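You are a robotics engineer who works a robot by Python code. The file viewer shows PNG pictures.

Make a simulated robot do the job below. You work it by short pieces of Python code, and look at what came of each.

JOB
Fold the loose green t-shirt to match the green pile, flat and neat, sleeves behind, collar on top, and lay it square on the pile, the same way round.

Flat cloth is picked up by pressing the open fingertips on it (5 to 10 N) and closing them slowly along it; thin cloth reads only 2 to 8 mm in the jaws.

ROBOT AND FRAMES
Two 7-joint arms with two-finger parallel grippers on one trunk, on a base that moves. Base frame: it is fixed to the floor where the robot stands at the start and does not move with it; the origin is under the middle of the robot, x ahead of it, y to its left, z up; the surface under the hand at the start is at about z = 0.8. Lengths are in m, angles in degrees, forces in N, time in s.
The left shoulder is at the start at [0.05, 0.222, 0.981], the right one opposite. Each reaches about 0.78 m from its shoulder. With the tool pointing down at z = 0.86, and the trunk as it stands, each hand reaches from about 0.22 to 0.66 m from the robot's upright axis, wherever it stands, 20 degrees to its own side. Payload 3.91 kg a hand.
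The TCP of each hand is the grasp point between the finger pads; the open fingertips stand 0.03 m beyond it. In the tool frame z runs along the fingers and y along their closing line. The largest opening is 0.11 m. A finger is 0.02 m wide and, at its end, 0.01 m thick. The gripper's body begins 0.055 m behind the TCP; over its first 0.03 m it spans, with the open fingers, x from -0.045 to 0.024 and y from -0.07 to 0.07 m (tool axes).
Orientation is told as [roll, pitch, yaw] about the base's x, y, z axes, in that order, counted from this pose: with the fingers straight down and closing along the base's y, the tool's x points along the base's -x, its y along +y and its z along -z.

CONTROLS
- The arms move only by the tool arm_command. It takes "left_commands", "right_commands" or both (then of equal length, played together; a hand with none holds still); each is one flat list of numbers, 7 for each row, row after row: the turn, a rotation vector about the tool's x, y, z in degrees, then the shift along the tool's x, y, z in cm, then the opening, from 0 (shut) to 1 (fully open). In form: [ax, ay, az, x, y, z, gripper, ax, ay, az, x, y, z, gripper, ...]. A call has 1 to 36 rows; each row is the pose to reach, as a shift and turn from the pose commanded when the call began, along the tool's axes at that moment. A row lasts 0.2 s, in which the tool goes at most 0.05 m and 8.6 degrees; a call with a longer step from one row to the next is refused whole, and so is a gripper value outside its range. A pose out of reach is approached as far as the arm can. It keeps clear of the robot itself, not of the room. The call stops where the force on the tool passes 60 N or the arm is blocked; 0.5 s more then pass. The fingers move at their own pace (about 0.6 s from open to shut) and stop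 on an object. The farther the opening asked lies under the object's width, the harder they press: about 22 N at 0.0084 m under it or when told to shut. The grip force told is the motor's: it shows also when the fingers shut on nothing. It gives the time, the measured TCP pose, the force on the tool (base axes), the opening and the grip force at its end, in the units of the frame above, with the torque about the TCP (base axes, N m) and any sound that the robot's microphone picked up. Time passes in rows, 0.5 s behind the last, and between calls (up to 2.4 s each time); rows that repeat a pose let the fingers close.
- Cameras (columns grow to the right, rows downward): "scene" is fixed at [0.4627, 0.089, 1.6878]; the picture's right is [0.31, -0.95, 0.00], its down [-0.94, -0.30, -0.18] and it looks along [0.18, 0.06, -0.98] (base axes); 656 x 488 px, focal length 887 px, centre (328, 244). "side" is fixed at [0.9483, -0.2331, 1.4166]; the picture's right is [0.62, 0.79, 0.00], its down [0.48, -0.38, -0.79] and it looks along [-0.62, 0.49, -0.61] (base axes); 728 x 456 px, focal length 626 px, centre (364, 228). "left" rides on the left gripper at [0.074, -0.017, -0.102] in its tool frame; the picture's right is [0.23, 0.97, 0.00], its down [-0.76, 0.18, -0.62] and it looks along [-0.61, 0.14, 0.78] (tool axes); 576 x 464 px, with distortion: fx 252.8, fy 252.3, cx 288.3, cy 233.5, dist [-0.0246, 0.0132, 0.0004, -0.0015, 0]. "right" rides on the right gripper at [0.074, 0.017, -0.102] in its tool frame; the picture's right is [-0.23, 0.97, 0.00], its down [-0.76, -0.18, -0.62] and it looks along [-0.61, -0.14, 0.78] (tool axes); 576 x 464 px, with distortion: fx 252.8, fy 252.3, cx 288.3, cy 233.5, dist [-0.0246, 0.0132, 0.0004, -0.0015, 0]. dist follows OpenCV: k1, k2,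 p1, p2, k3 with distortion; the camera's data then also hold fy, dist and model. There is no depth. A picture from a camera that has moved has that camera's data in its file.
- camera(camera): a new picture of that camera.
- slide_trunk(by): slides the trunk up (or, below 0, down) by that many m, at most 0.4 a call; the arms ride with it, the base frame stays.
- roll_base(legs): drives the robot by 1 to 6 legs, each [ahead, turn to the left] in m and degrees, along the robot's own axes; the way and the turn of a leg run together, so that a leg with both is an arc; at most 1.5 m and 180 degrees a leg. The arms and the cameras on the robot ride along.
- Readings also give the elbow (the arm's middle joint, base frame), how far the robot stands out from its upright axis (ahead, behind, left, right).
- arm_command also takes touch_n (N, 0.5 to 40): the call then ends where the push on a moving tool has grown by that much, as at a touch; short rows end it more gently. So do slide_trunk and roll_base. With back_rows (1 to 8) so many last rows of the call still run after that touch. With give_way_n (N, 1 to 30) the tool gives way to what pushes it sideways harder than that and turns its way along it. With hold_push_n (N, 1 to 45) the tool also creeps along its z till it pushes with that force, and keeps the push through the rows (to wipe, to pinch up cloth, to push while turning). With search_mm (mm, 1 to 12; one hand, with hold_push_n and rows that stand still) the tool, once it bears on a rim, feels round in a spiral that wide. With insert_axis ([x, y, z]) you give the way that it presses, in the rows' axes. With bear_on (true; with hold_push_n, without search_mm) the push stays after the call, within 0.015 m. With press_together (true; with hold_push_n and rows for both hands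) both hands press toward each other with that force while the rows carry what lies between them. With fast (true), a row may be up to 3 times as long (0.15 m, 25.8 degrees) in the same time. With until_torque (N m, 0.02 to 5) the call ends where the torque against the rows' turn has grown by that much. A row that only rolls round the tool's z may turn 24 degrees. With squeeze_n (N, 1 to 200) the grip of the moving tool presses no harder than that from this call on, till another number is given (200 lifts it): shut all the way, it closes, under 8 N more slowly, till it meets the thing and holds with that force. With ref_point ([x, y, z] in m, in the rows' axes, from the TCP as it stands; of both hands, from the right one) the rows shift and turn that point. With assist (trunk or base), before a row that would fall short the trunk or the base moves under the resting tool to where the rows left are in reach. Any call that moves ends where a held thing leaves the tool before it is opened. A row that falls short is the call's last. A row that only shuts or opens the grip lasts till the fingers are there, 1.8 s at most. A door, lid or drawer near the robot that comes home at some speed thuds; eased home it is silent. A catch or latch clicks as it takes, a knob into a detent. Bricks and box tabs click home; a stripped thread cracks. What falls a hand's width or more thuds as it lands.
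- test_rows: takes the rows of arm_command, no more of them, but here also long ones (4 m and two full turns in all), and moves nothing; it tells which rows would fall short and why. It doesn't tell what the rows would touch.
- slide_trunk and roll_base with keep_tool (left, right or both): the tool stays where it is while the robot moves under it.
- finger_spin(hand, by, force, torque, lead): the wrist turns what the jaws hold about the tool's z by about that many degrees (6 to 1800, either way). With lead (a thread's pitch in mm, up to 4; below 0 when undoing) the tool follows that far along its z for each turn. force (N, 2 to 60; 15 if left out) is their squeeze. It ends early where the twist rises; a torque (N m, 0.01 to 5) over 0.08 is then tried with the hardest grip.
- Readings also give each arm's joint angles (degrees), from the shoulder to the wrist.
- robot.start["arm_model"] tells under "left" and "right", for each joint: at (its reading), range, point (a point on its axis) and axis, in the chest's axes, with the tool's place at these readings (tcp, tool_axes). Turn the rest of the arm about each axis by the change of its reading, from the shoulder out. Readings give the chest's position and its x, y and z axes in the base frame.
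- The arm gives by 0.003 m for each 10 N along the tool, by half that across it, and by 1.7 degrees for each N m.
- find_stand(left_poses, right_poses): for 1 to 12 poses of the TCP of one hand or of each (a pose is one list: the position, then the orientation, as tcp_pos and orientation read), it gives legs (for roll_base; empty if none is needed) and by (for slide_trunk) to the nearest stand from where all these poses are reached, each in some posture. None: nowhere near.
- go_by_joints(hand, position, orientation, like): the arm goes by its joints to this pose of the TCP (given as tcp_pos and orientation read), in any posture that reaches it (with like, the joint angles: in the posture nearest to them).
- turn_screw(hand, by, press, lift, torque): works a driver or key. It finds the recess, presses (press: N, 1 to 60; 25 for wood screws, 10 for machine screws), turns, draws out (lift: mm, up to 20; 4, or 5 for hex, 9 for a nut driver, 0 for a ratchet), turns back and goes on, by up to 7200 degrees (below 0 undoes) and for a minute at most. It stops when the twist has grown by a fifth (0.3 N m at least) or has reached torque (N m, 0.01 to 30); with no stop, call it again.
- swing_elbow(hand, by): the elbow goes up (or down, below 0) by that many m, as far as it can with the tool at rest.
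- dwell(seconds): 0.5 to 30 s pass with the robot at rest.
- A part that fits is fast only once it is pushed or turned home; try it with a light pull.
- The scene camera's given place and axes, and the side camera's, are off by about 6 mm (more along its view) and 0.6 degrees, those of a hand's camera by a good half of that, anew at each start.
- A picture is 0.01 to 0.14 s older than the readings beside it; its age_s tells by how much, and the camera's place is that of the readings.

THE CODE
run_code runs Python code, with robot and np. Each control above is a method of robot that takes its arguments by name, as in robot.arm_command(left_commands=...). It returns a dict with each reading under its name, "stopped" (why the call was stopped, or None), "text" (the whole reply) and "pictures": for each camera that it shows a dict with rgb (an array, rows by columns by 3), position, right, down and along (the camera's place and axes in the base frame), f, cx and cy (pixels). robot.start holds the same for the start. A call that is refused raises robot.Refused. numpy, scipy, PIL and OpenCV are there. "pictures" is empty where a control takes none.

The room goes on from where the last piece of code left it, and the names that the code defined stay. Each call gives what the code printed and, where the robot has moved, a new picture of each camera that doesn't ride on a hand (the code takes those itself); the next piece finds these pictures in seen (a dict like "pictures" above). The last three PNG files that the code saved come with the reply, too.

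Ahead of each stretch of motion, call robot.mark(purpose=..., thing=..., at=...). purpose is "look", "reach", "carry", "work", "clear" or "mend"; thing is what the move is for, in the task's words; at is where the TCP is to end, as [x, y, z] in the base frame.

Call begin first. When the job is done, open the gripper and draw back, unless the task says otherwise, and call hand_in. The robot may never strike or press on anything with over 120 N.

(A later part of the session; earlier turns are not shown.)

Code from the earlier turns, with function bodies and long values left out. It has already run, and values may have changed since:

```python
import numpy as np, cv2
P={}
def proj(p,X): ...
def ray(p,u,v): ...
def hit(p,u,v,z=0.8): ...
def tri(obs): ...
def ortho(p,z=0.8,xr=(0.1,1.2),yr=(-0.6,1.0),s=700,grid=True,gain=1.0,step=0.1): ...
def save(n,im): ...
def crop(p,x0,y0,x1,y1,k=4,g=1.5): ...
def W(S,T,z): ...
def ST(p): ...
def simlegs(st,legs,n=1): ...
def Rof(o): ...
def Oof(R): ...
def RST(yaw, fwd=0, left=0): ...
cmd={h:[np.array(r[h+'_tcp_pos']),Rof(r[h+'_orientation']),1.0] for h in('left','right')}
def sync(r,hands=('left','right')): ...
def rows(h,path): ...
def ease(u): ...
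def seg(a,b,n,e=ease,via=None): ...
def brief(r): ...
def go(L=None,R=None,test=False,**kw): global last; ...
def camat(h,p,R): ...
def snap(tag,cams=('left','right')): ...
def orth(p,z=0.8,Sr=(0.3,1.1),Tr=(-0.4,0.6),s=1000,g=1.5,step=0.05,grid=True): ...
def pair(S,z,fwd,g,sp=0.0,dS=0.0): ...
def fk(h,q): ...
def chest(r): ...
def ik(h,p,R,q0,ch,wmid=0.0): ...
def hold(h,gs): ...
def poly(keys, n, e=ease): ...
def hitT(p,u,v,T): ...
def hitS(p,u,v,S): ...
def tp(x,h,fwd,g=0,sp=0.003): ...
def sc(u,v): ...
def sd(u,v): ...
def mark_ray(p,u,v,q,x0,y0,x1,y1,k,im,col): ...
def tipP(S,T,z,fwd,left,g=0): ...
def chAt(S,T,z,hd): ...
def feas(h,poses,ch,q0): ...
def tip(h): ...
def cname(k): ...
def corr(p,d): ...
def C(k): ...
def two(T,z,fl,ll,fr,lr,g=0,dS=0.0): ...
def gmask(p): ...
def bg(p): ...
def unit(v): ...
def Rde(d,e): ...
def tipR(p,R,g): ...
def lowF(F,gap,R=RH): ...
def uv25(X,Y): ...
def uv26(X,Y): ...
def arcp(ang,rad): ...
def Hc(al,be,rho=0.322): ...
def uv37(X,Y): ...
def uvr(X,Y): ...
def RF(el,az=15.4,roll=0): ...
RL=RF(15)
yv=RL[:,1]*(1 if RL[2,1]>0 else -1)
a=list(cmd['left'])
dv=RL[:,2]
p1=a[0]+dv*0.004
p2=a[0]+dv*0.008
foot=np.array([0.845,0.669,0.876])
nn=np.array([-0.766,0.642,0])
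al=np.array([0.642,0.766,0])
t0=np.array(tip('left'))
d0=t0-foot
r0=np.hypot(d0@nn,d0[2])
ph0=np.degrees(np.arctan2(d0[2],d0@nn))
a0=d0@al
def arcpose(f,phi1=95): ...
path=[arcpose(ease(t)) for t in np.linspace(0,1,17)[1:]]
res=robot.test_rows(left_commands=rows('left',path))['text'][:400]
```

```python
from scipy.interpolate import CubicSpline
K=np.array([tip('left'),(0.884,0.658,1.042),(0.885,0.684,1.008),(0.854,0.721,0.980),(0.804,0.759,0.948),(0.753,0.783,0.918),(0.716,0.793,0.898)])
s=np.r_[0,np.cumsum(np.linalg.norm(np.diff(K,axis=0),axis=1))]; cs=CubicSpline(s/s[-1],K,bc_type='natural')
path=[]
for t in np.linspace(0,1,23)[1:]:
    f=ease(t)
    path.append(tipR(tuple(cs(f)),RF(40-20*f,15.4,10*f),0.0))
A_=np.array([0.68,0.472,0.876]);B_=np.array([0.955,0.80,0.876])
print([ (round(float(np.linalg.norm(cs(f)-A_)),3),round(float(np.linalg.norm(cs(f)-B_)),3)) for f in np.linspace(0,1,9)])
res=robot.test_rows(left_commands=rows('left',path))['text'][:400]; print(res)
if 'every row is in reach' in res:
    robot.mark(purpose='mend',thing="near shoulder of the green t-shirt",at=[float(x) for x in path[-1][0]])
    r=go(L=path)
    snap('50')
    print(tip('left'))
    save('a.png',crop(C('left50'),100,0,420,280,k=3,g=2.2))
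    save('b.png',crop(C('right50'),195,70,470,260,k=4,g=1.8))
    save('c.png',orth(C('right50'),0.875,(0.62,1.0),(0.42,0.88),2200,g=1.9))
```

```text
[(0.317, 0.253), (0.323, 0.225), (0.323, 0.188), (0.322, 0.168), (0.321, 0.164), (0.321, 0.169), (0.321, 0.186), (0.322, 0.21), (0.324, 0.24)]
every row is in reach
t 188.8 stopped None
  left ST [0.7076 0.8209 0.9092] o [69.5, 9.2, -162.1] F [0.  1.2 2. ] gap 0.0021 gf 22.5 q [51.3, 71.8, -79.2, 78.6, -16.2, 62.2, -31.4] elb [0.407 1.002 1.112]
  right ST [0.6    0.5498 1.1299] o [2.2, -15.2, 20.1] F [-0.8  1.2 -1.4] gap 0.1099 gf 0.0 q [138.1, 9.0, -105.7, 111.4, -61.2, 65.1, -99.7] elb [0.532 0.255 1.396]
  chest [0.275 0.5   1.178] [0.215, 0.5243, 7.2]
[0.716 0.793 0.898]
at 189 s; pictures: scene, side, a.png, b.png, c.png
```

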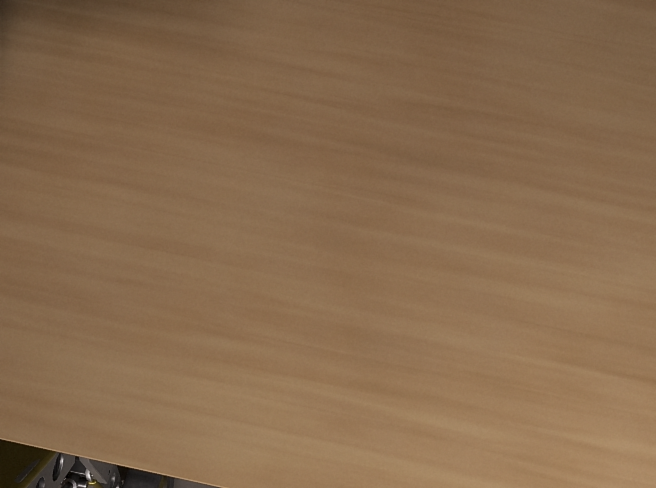

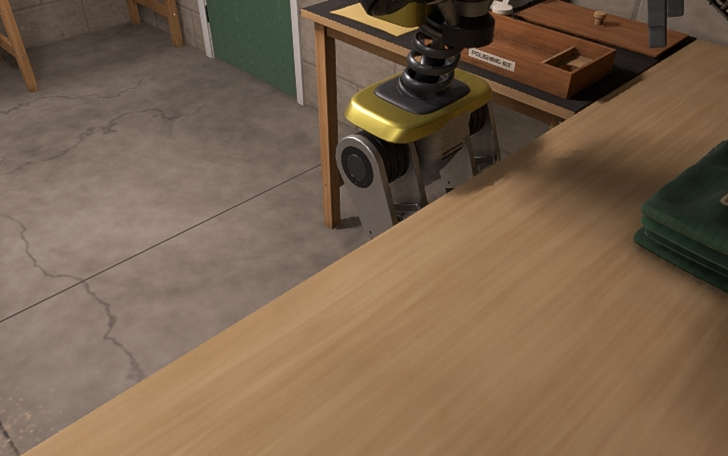

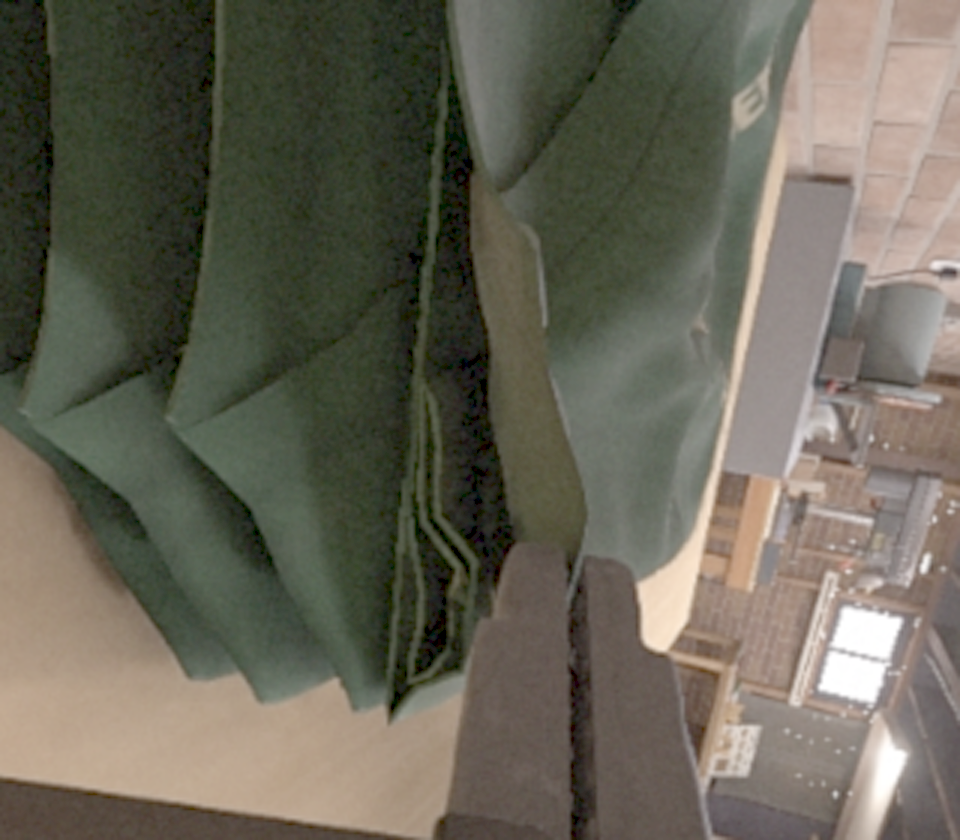

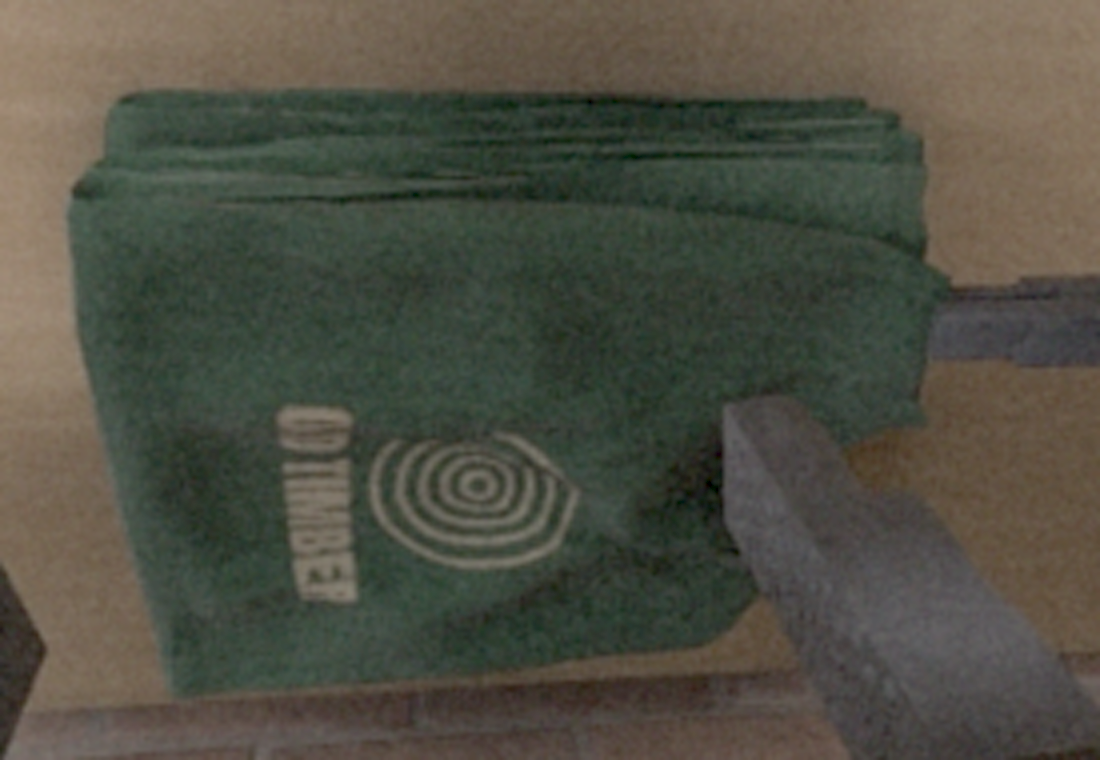

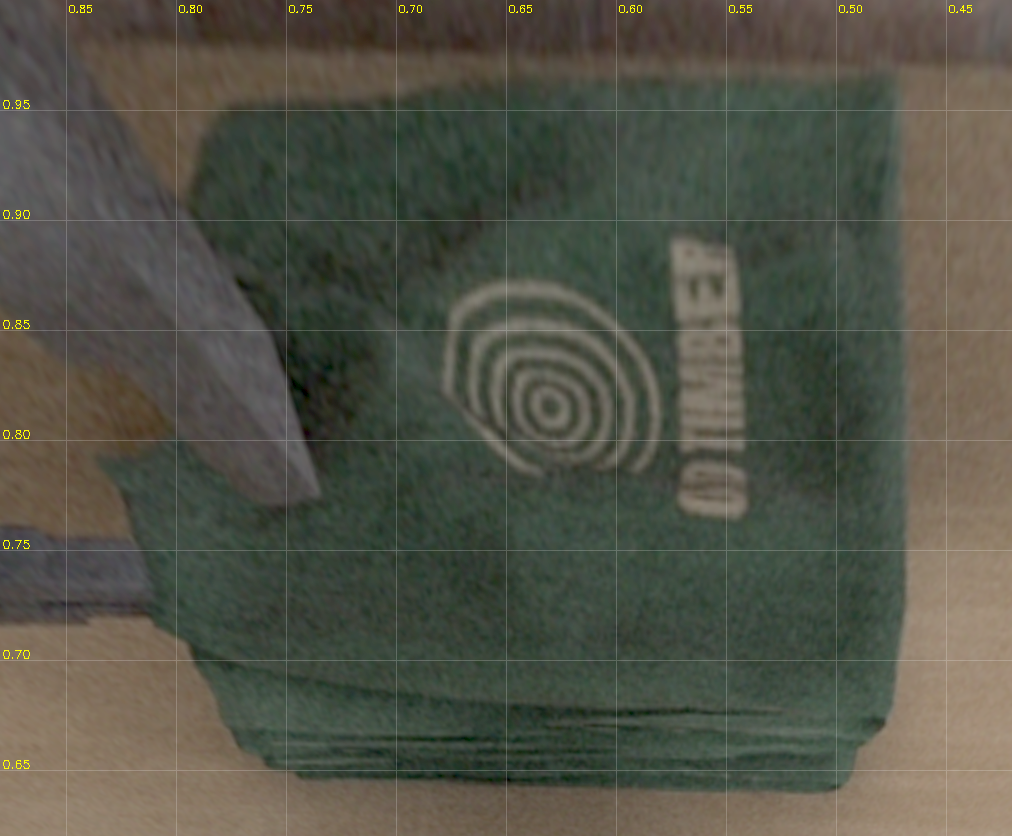

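```python
a=list(cmd['left']); b=tipR((0.696,0.798,0.886),RF(20,15.4,10),0.0)
L=seg(a,b,7)
Rr=seg(list(cmd['right']),[W(0.73,0.58,1.15),RST(12,5,6),1.0],7)
print(robot.test_rows(left_commands=rows('left',L),right_commands=rows('right',Rr))['text'][:400])
robot.mark(purpose='mend',thing="near shoulder of the green t-shirt",at=[float(x) for x in b[0]])
r=go(L=L,R=Rr)
snap('51')
print(tip('left'))
save('a.png',crop(C('left51'),100,0,420,280,k=3,g=2.2))
save('b.png',crop(C('right51'),150,40,500,300,k=3,g=1.8))
save('c.png',orth(C('right51'),0.875,(0.62,1.0),(0.42,0.88),2200,g=1.9))
```

```text
every row is in reach
t 190.6 stopped None
  left ST [0.6877 0.8258 0.897 ] o [69.5, 9.1, -162.0] F [0.1 1.  1.1] gap 0.0021 gf 22.1 q [48.0, 73.8, -79.4, 80.3, -14.4, 61.7, -35.2] elb [0.395 1.005 1.114]
  right ST [0.7302 0.5798 1.1496] o [4.7, -6.2, 17.5] F [-0.4  0.6 -0.9] gap 0.1099 gf 0.1 q [123.4, -0.3, -106.8, 70.4, -55.3, 80.0, -125.6] elb [0.58  0.304 1.339]
  chest [0.275 0.5   1.18 ] [0.215, 0.5243, 7.2]
[0.696 0.798 0.886]
at 191 s; pictures: scene, side, a.png, b.png, c.png
```

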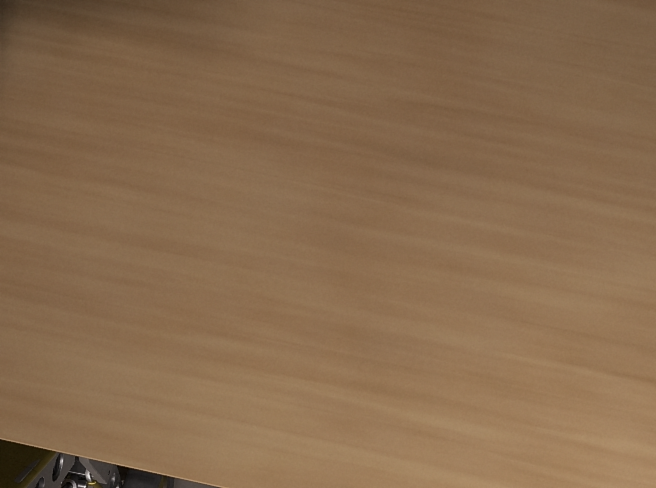

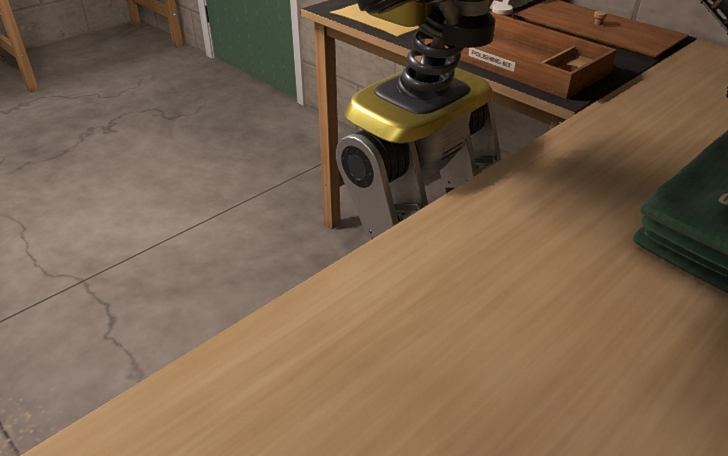

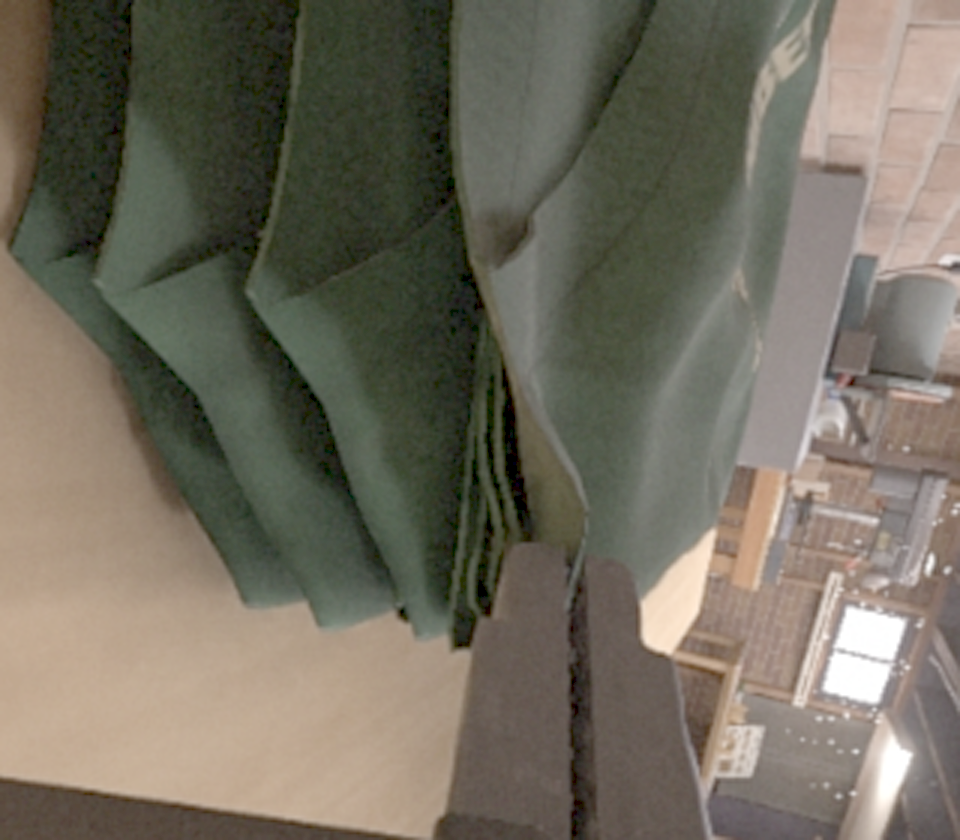

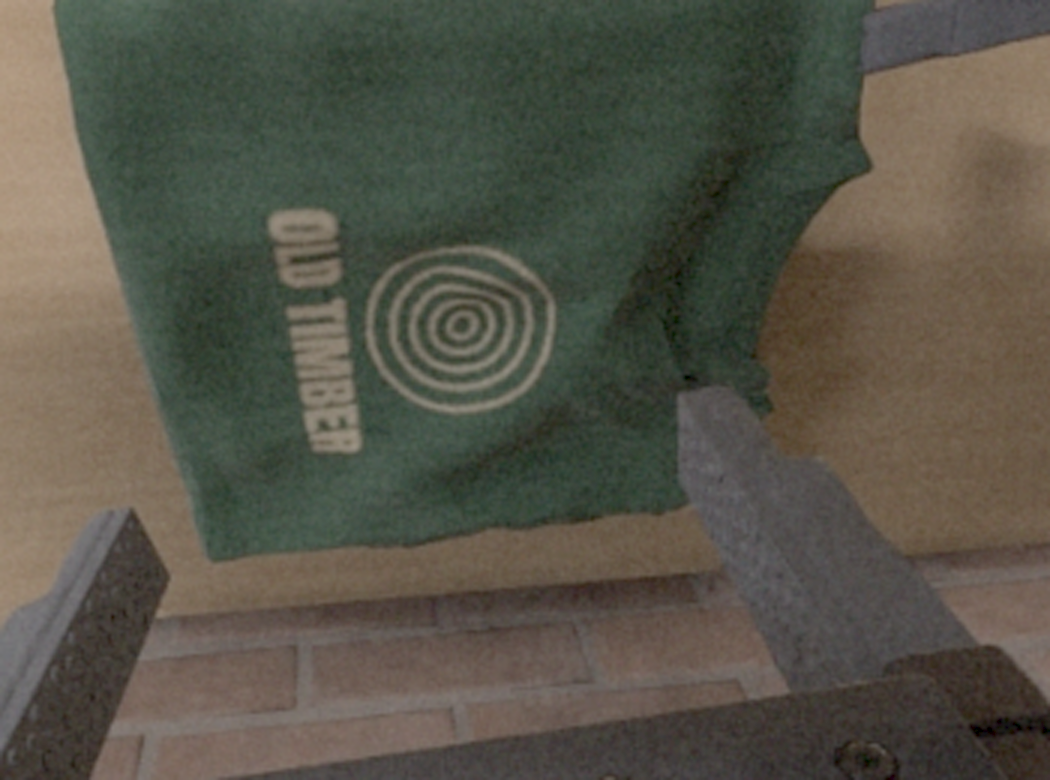

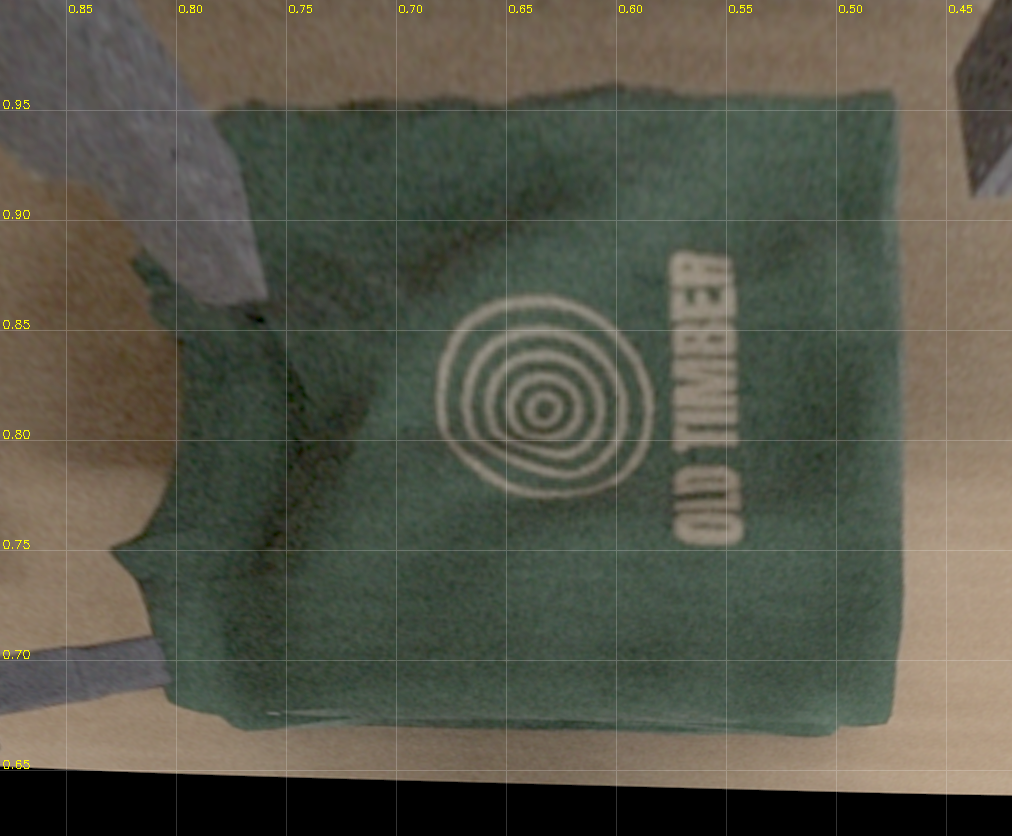

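```python
save('a.png',crop(C('left51'),80,0,500,250,k=3,g=2.2))
ims=[]
for i in range(6):
    snap('t',['right']); ims.append(P['rightt']['rgb'].astype(float))
P['right51']['rgb']=np.mean(ims,0).astype(np.uint8)
save('b.png',crop(C('right51'),330,20,470,230,k=6,g=2.0))
```

```text
at 191 s; pictures: a.png, b.png
```

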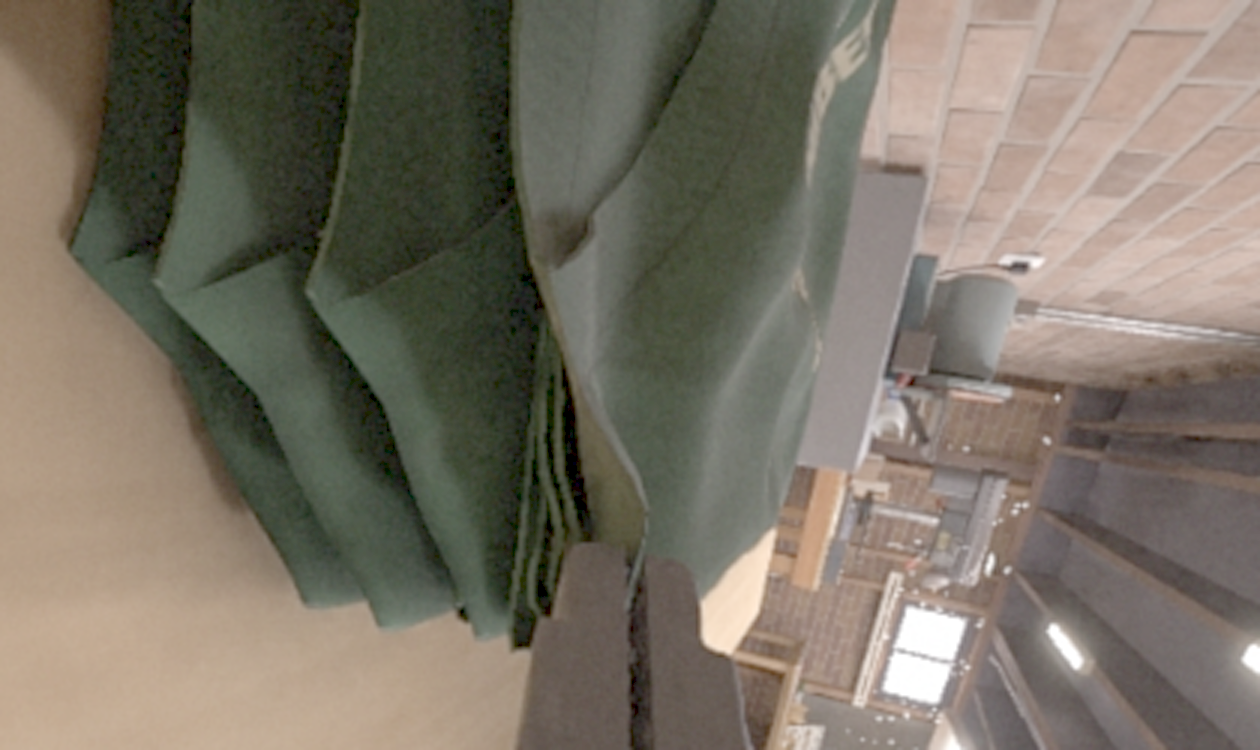

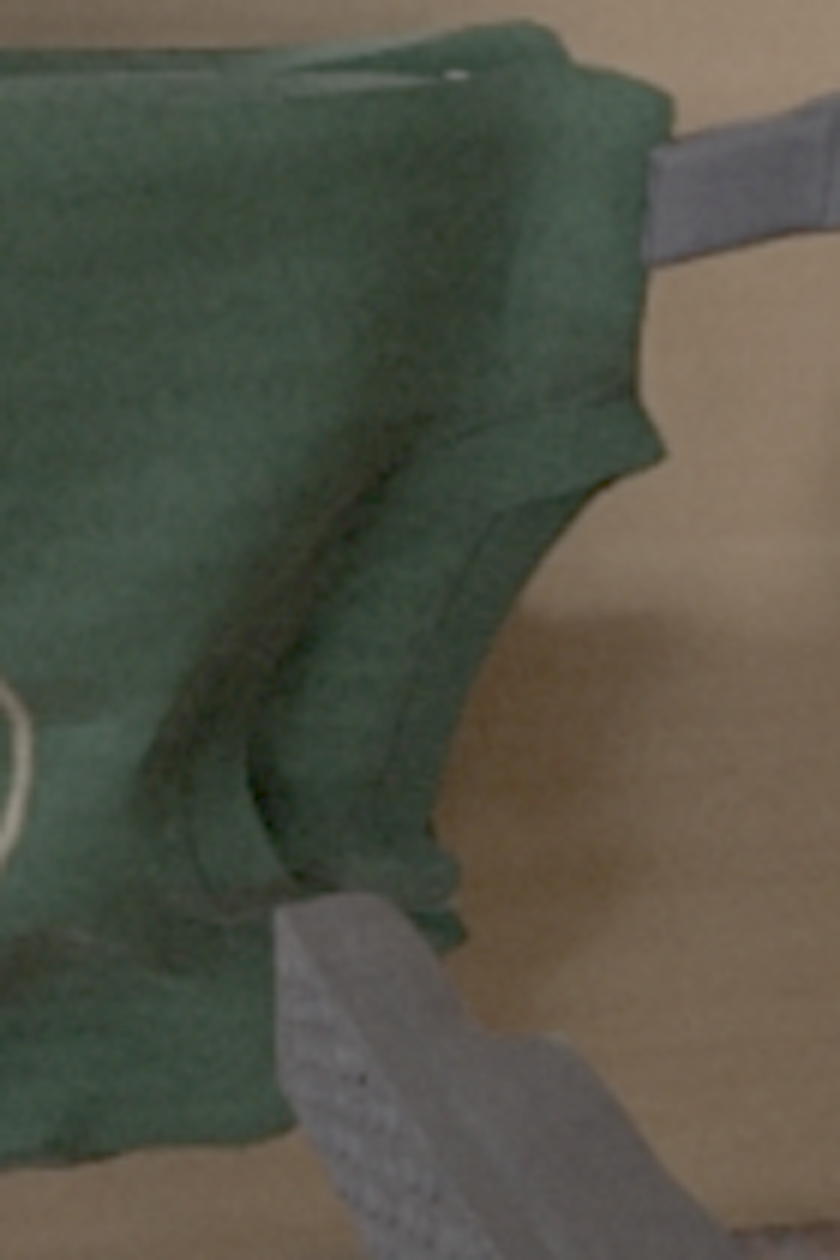

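```python
pts={'nearcol':(0.678,0.80,0.875),'farcol':(0.96,0.80,0.875),'farneck':(0.888,0.834,0.875),'nearfold':(0.678,0.472,0.875),'farfold':(0.96,0.472,0.875)}
for pos,o in [((0.73,0.58,1.15),(12,5,6)),((0.75,0.62,1.15),(12,8,14)),((0.75,0.64,1.15),(12,6,18)),((0.76,0.62,1.13),(12,12,16)),((0.74,0.66,1.17),(20,5,16)),((0.76,0.65,1.15),(25,8,20))]:
    c=camat('right',W(*pos),RST(*o))
    Rr=seg(list(cmd['right']),[W(*pos),RST(*o),1.0],6)
    print(pos,o,{k:tuple(np.round(np.array(proj(c,W(*v))).ravel()).astype(int).tolist()) for k,v in pts.items()},robot.test_rows(right_commands=rows('right',Rr))['text'][:60])
```

```text
(0.73, 0.58, 1.15) (12, 5, 6) {'nearcol': (442, 30), 'farcol': (386, 211), 'farneck': (414, 178), 'nearfold': (166, 39), 'farfold': (218, 225)} every row is in reach
(0.75, 0.62, 1.15) (12, 8, 14) {'nearcol': (380, -9), 'farcol': (345, 189), 'farneck': (369, 153), 'nearfold': (61, 1), 'farfold': (170, 220)} every row is in reach
(0.75, 0.64, 1.15) (12, 6, 18) {'nearcol': (343, 4), 'farcol': (324, 196), 'farneck': (345, 160), 'nearfold': (14, 14), 'farfold': (146, 235)} every row is in reach
(0.76, 0.62, 1.13) (12, 12, 16) {'nearcol': (388, -51), 'farcol': (345, 177), 'farneck': (370, 138), 'nearfold': (6, -42), 'farfold': (161, 214)} every row is in reach
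(0.74, 0.66, 1.17) (20, 5, 16) {'nearcol': (337, 29), 'farcol': (303, 203), 'farneck': (326, 171), 'nearfold': (13, -21), 'farfold': (121, 216)} every row is in reach
(0.76, 0.65, 1.15) (25, 8, 20) {'nearcol': (350, -4), 'farcol': (295, 189), 'farneck': (322, 157), 'nearfold': (-94, -164), 'farfold': (92, 197)} every row is in reach
at 191 s; pictures: scene, side
```

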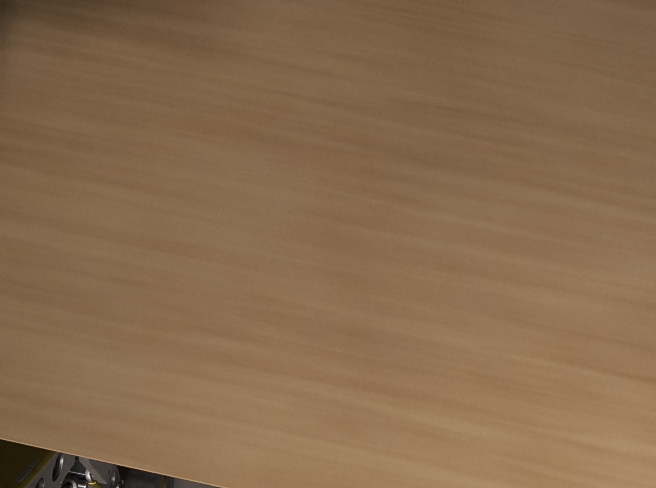

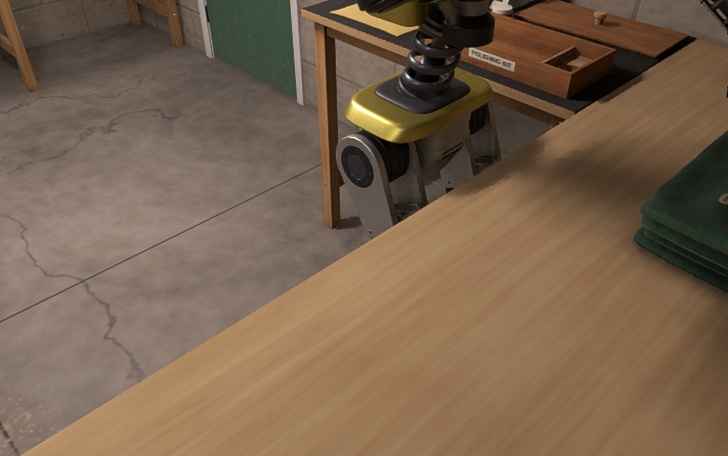

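```python
def avg(tag,cam,n=6):
    ims=[]
    for i in range(n):
        snap('t',[cam]); ims.append(P[cam+'t']['rgb'].astype(float))
    P[cam+tag]=dict(P[cam+'t']); P[cam+tag]['rgb']=np.mean(ims,0).astype(np.uint8)
tgt=[W(0.745,0.64,1.15),RST(12,5,18),1.0]
Rr=seg(list(cmd['right']),tgt,5)
robot.mark(purpose='look',thing="collar of the green t-shirt",at=[float(x) for x in tgt[0]])
r=go(R=Rr)
avg('52','right')
save('b.png',crop(C('right52'),230,0,400,225,k=5,g=2.0))
save('c.png',orth(C('right52'),0.875,(0.62,1.0),(0.42,0.88),2200,g=1.9))
```

```text
t 192.2 stopped None
  left ST [0.6879 0.8257 0.8972] o [69.5, 9.2, -162.0] F [0.  1.1 1.1] gap 0.0021 gf 21.7 q [48.1, 73.8, -79.4, 80.2, -14.4, 61.8, -35.2] elb [0.396 1.005 1.114]
  right ST [0.7457 0.6397 1.1504] o [16.8, -8.2, 16.0] F [-0.   0.7  0.4] gap 0.1099 gf 0.0 q [118.0, -5.0, -102.5, 61.5, -55.3, 72.8, -126.9] elb [0.591 0.329 1.314]
  chest [0.275 0.5   1.18 ] [0.215, 0.5243, 7.2]
at 192 s; pictures: scene, side, b.png, c.png
```

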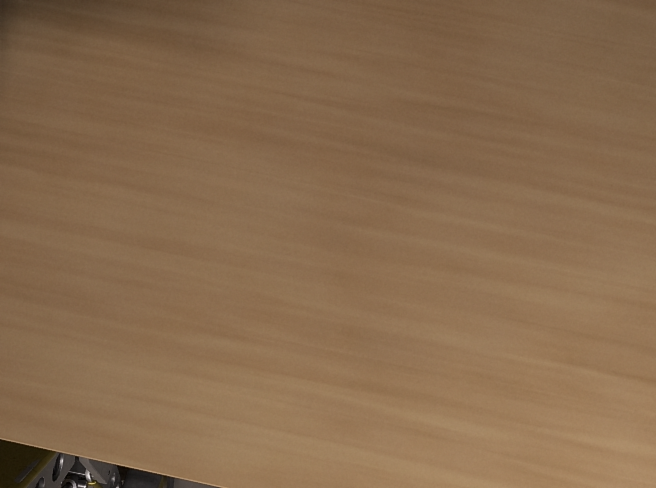

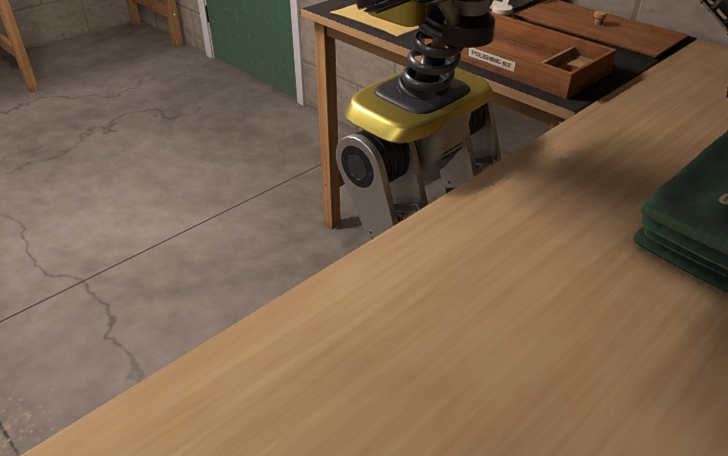

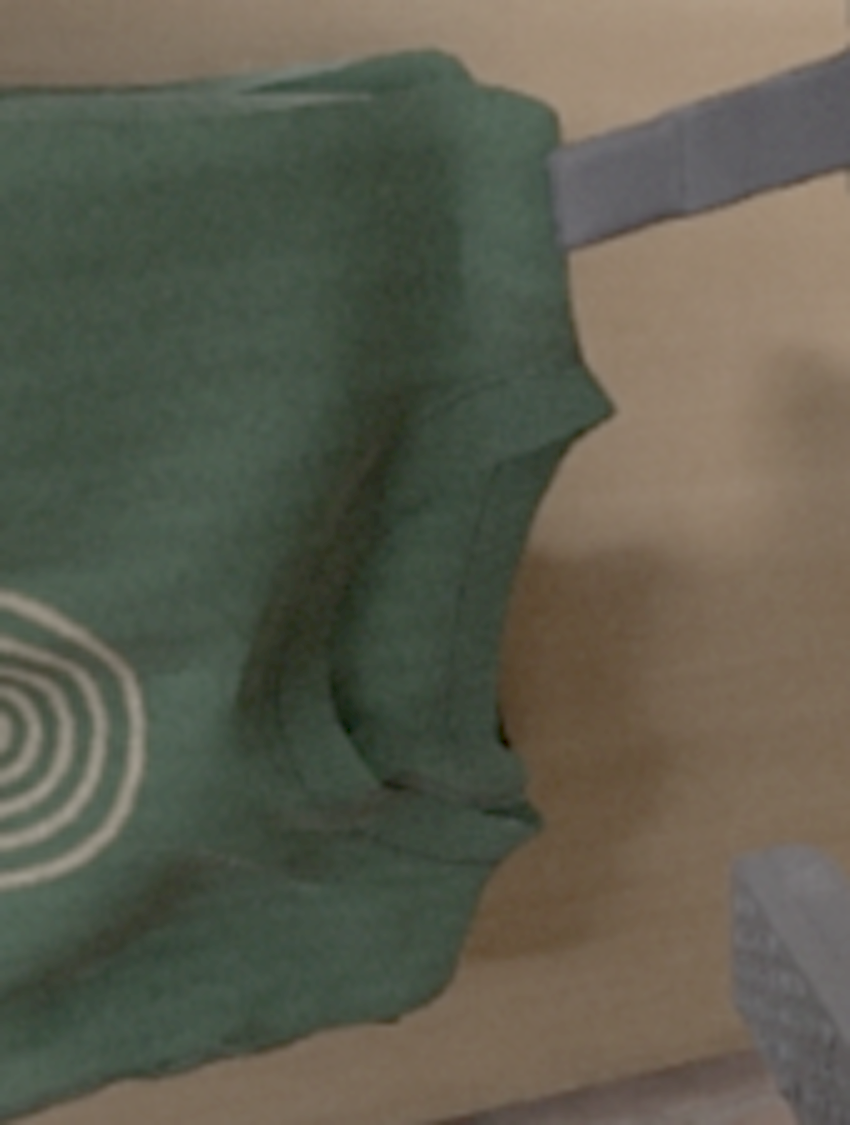

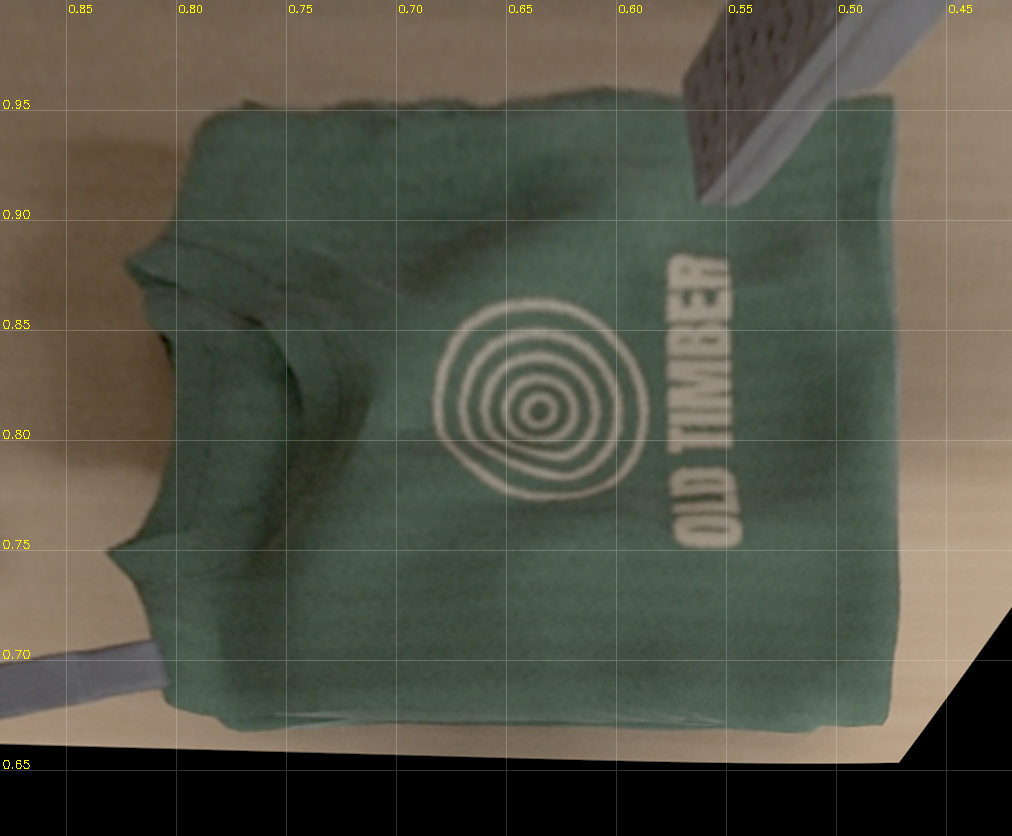

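```python
a=list(cmd['left']); b=tipR((0.686,0.800,0.881),RF(20,15.4,10),0.0)
L=seg(a,b,4)
robot.mark(purpose='mend',thing="near shoulder of the green t-shirt",at=[float(x) for x in b[0]])
r=go(L=L)
avg('53','right'); snap('53',['left'])
save('a.png',crop(C('left53'),80,0,500,250,k=3,g=2.2))
save('b.png',crop(C('right53'),230,0,400,225,k=5,g=2.0))
save('c.png',orth(C('right53'),0.875,(0.62,1.0),(0.42,0.88),2200,g=1.9))
```

```text
t 193.3 stopped None
  left ST [0.6775 0.8275 0.8917] o [69.5, 9.1, -162.0] F [-0.2  1.6  2. ] gap 0.0021 gf 22.6 q [46.4, 74.9, -79.5, 81.4, -13.4, 61.4, -37.0] elb [0.389 1.007 1.116]
  right ST [0.7454 0.6395 1.1506] o [16.7, -8.3, 16.0] F [0.1 0.8 0. ] gap 0.1099 gf 0.1 q [118.1, -4.9, -102.5, 61.6, -55.3, 72.8, -126.9] elb [0.591 0.328 1.314]
  chest [0.275 0.5   1.18 ] [0.215, 0.5243, 7.2]
at 194 s; pictures: scene, side, a.png, b.png, c.png
```

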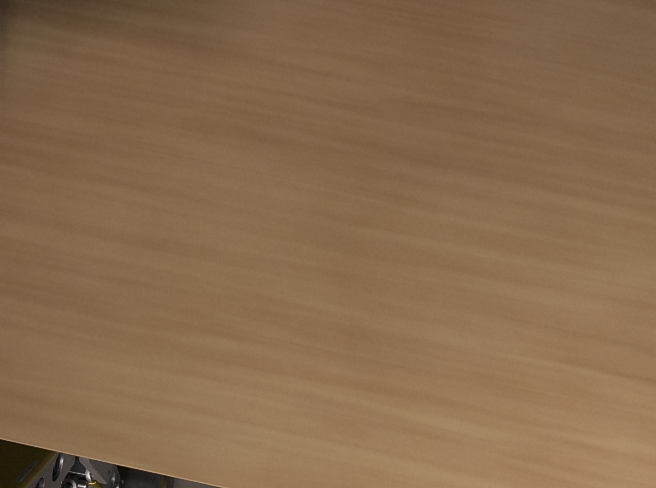

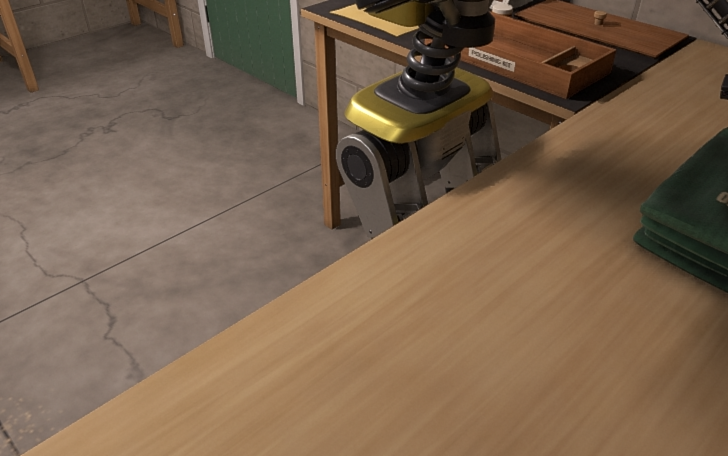

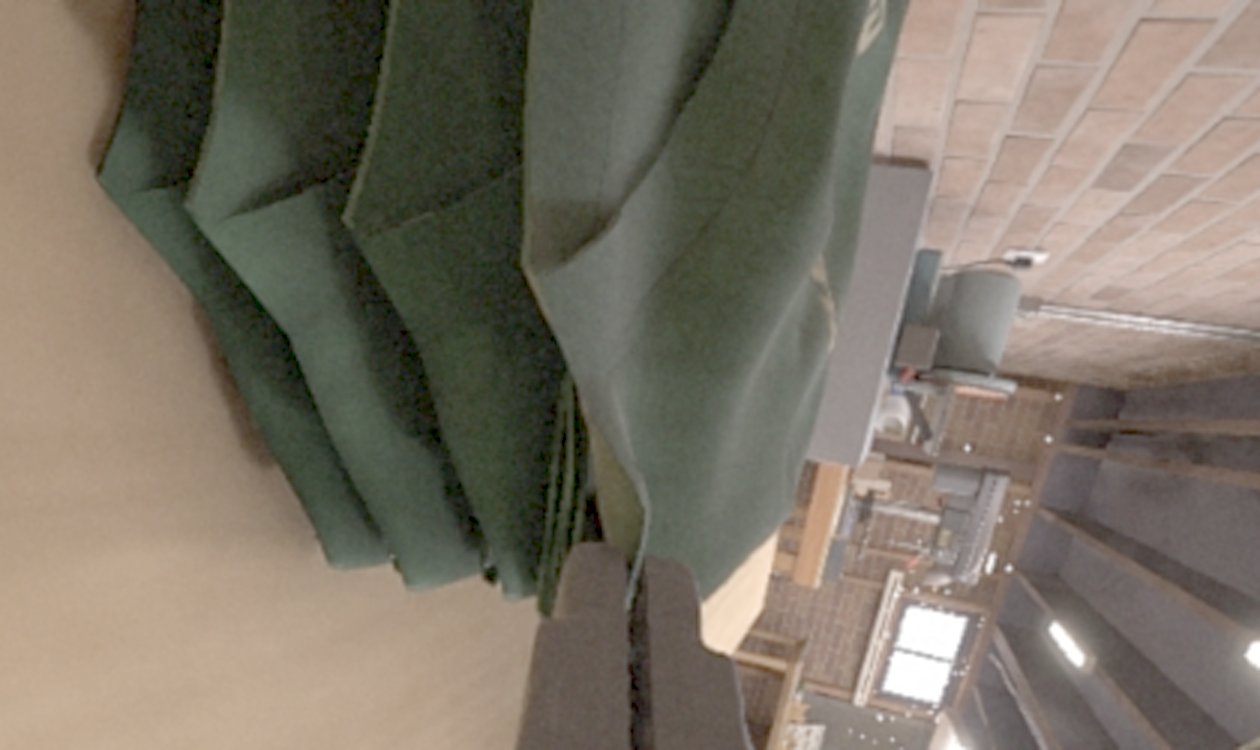

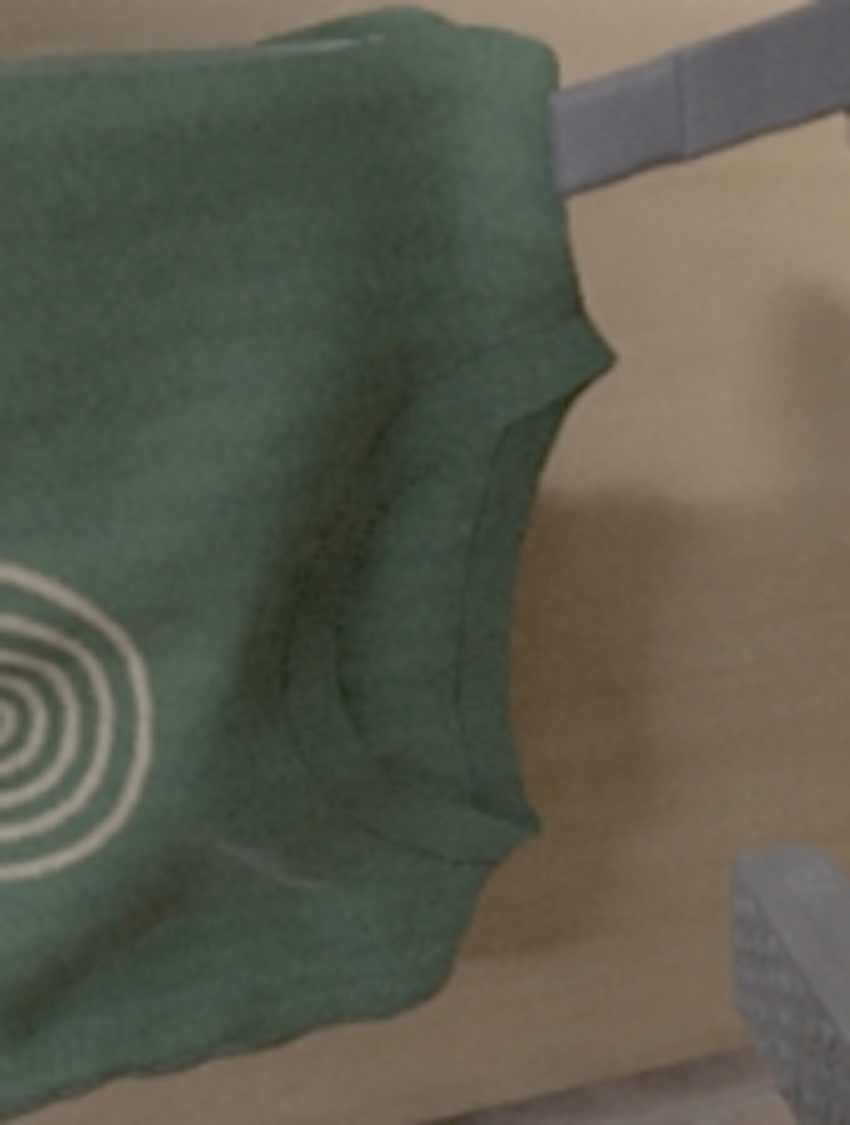

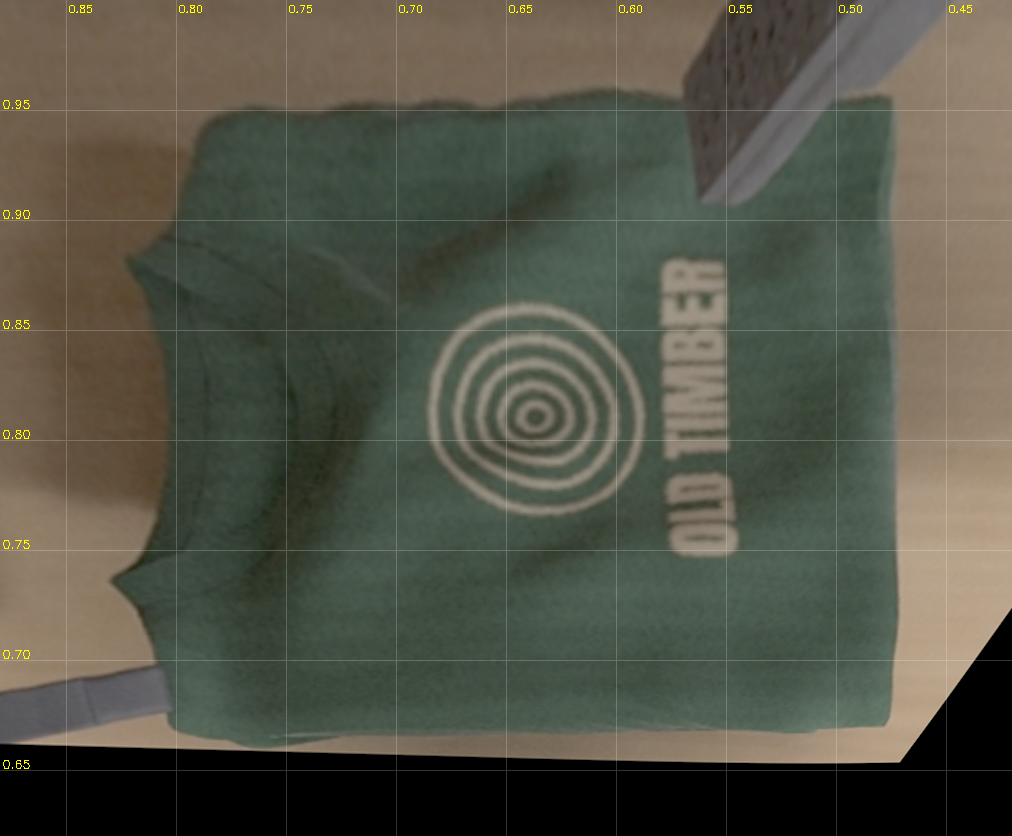

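```python
a=list(cmd['left'])
Rn=a[1]; yv=Rn[:,1]*(1 if Rn[2,1]>0 else -1); dv=Rn[:,2]
o1=[a[0]+yv*0.004,Rn,0.12]; o2=[a[0]+yv*0.008,Rn,0.2]; o3=[a[0]+yv*0.008-dv*0.002,Rn,0.2]
k1=[a[0]+yv*0.008-dv*0.05,Rn,0.25]
pts={'dog':(0.972,0.77,0.815),'farcol':(0.955,0.80,0.875),'farneck':(0.888,0.834,0.875),'mid':(0.81,0.81,0.87),'nearneck':(0.74,0.83,0.87),'farfold':(0.96,0.472,0.875),'farbase':(0.953,0.48,0.80)}
for tp,el,az in [((0.98,0.90,0.90),25,50),((0.97,0.90,0.92),30,45),((0.96,0.90,0.92),25,55),((0.99,0.88,0.92),25,60)]:
    e=tipR(tp,RF(el,az),0.8)
    c=camat('left',e[0],e[1])
    L=[o1,o2,o3]+poly([o3,k1,e],16)
    print(tp,el,az,np.round(ST(c['position']),3),{k:tuple(np.round(np.array(proj(c,W(*v))).ravel()).astype(int).tolist()) for k,v in pts.items()})
    try: print(robot.test_rows(left_commands=rows('left',L))['text'][:200])
    except Exception as ex: print(ex)
```

```text
(0.98, 0.9, 0.9) 25 50 [0.93  1.038 0.94 ] {'dog': (230, 219), 'farcol': (262, 249), 'farneck': (214, 313), 'mid': (171, 396), 'nearneck': (98, 507), 'farfold': (291, 278), 'farbase': (260, 265)}
left hand would fall short: row 16, 17, 18, 19 (row 16: the arm is stretched; short by 0.01 m and 1.0 degrees; no clear posture reaches the last pose from here; it does with the base 0.1 m ahead and 0
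(0.97, 0.9, 0.92) 30 45 [0.935 1.039 0.971] {'dog': (235, 196), 'farcol': (261, 225), 'farneck': (210, 281), 'mid': (173, 352), 'nearneck': (111, 434), 'farfold': (304, 259), 'farbase': (274, 246)}
left hand would fall short: row 16, 17, 18, 19 (row 16: joint 4 at its end (1 is at the shoulder); short by 0.008 m and 1.0 degrees; no clear posture reaches the last pose from here; it does with the 
(0.96, 0.9, 0.92) 25 55 [0.899 1.033 0.96 ] {'dog': (219, 205), 'farcol': (250, 230), 'farneck': (200, 285), 'mid': (151, 372), 'nearneck': (65, 486), 'farfold': (279, 281), 'farbase': (248, 267)}
every row is in reach
(0.99, 0.88, 0.92) 25 60 [0.917 1.007 0.96 ] {'dog': (192, 226), 'farcol': (224, 256), 'farneck': (154, 324), 'mid': (84, 438), 'nearneck': (-120, 680), 'farfold': (263, 307), 'farbase': (230, 292)}
every row is in reach
at 196 s; pictures: scene, side
```

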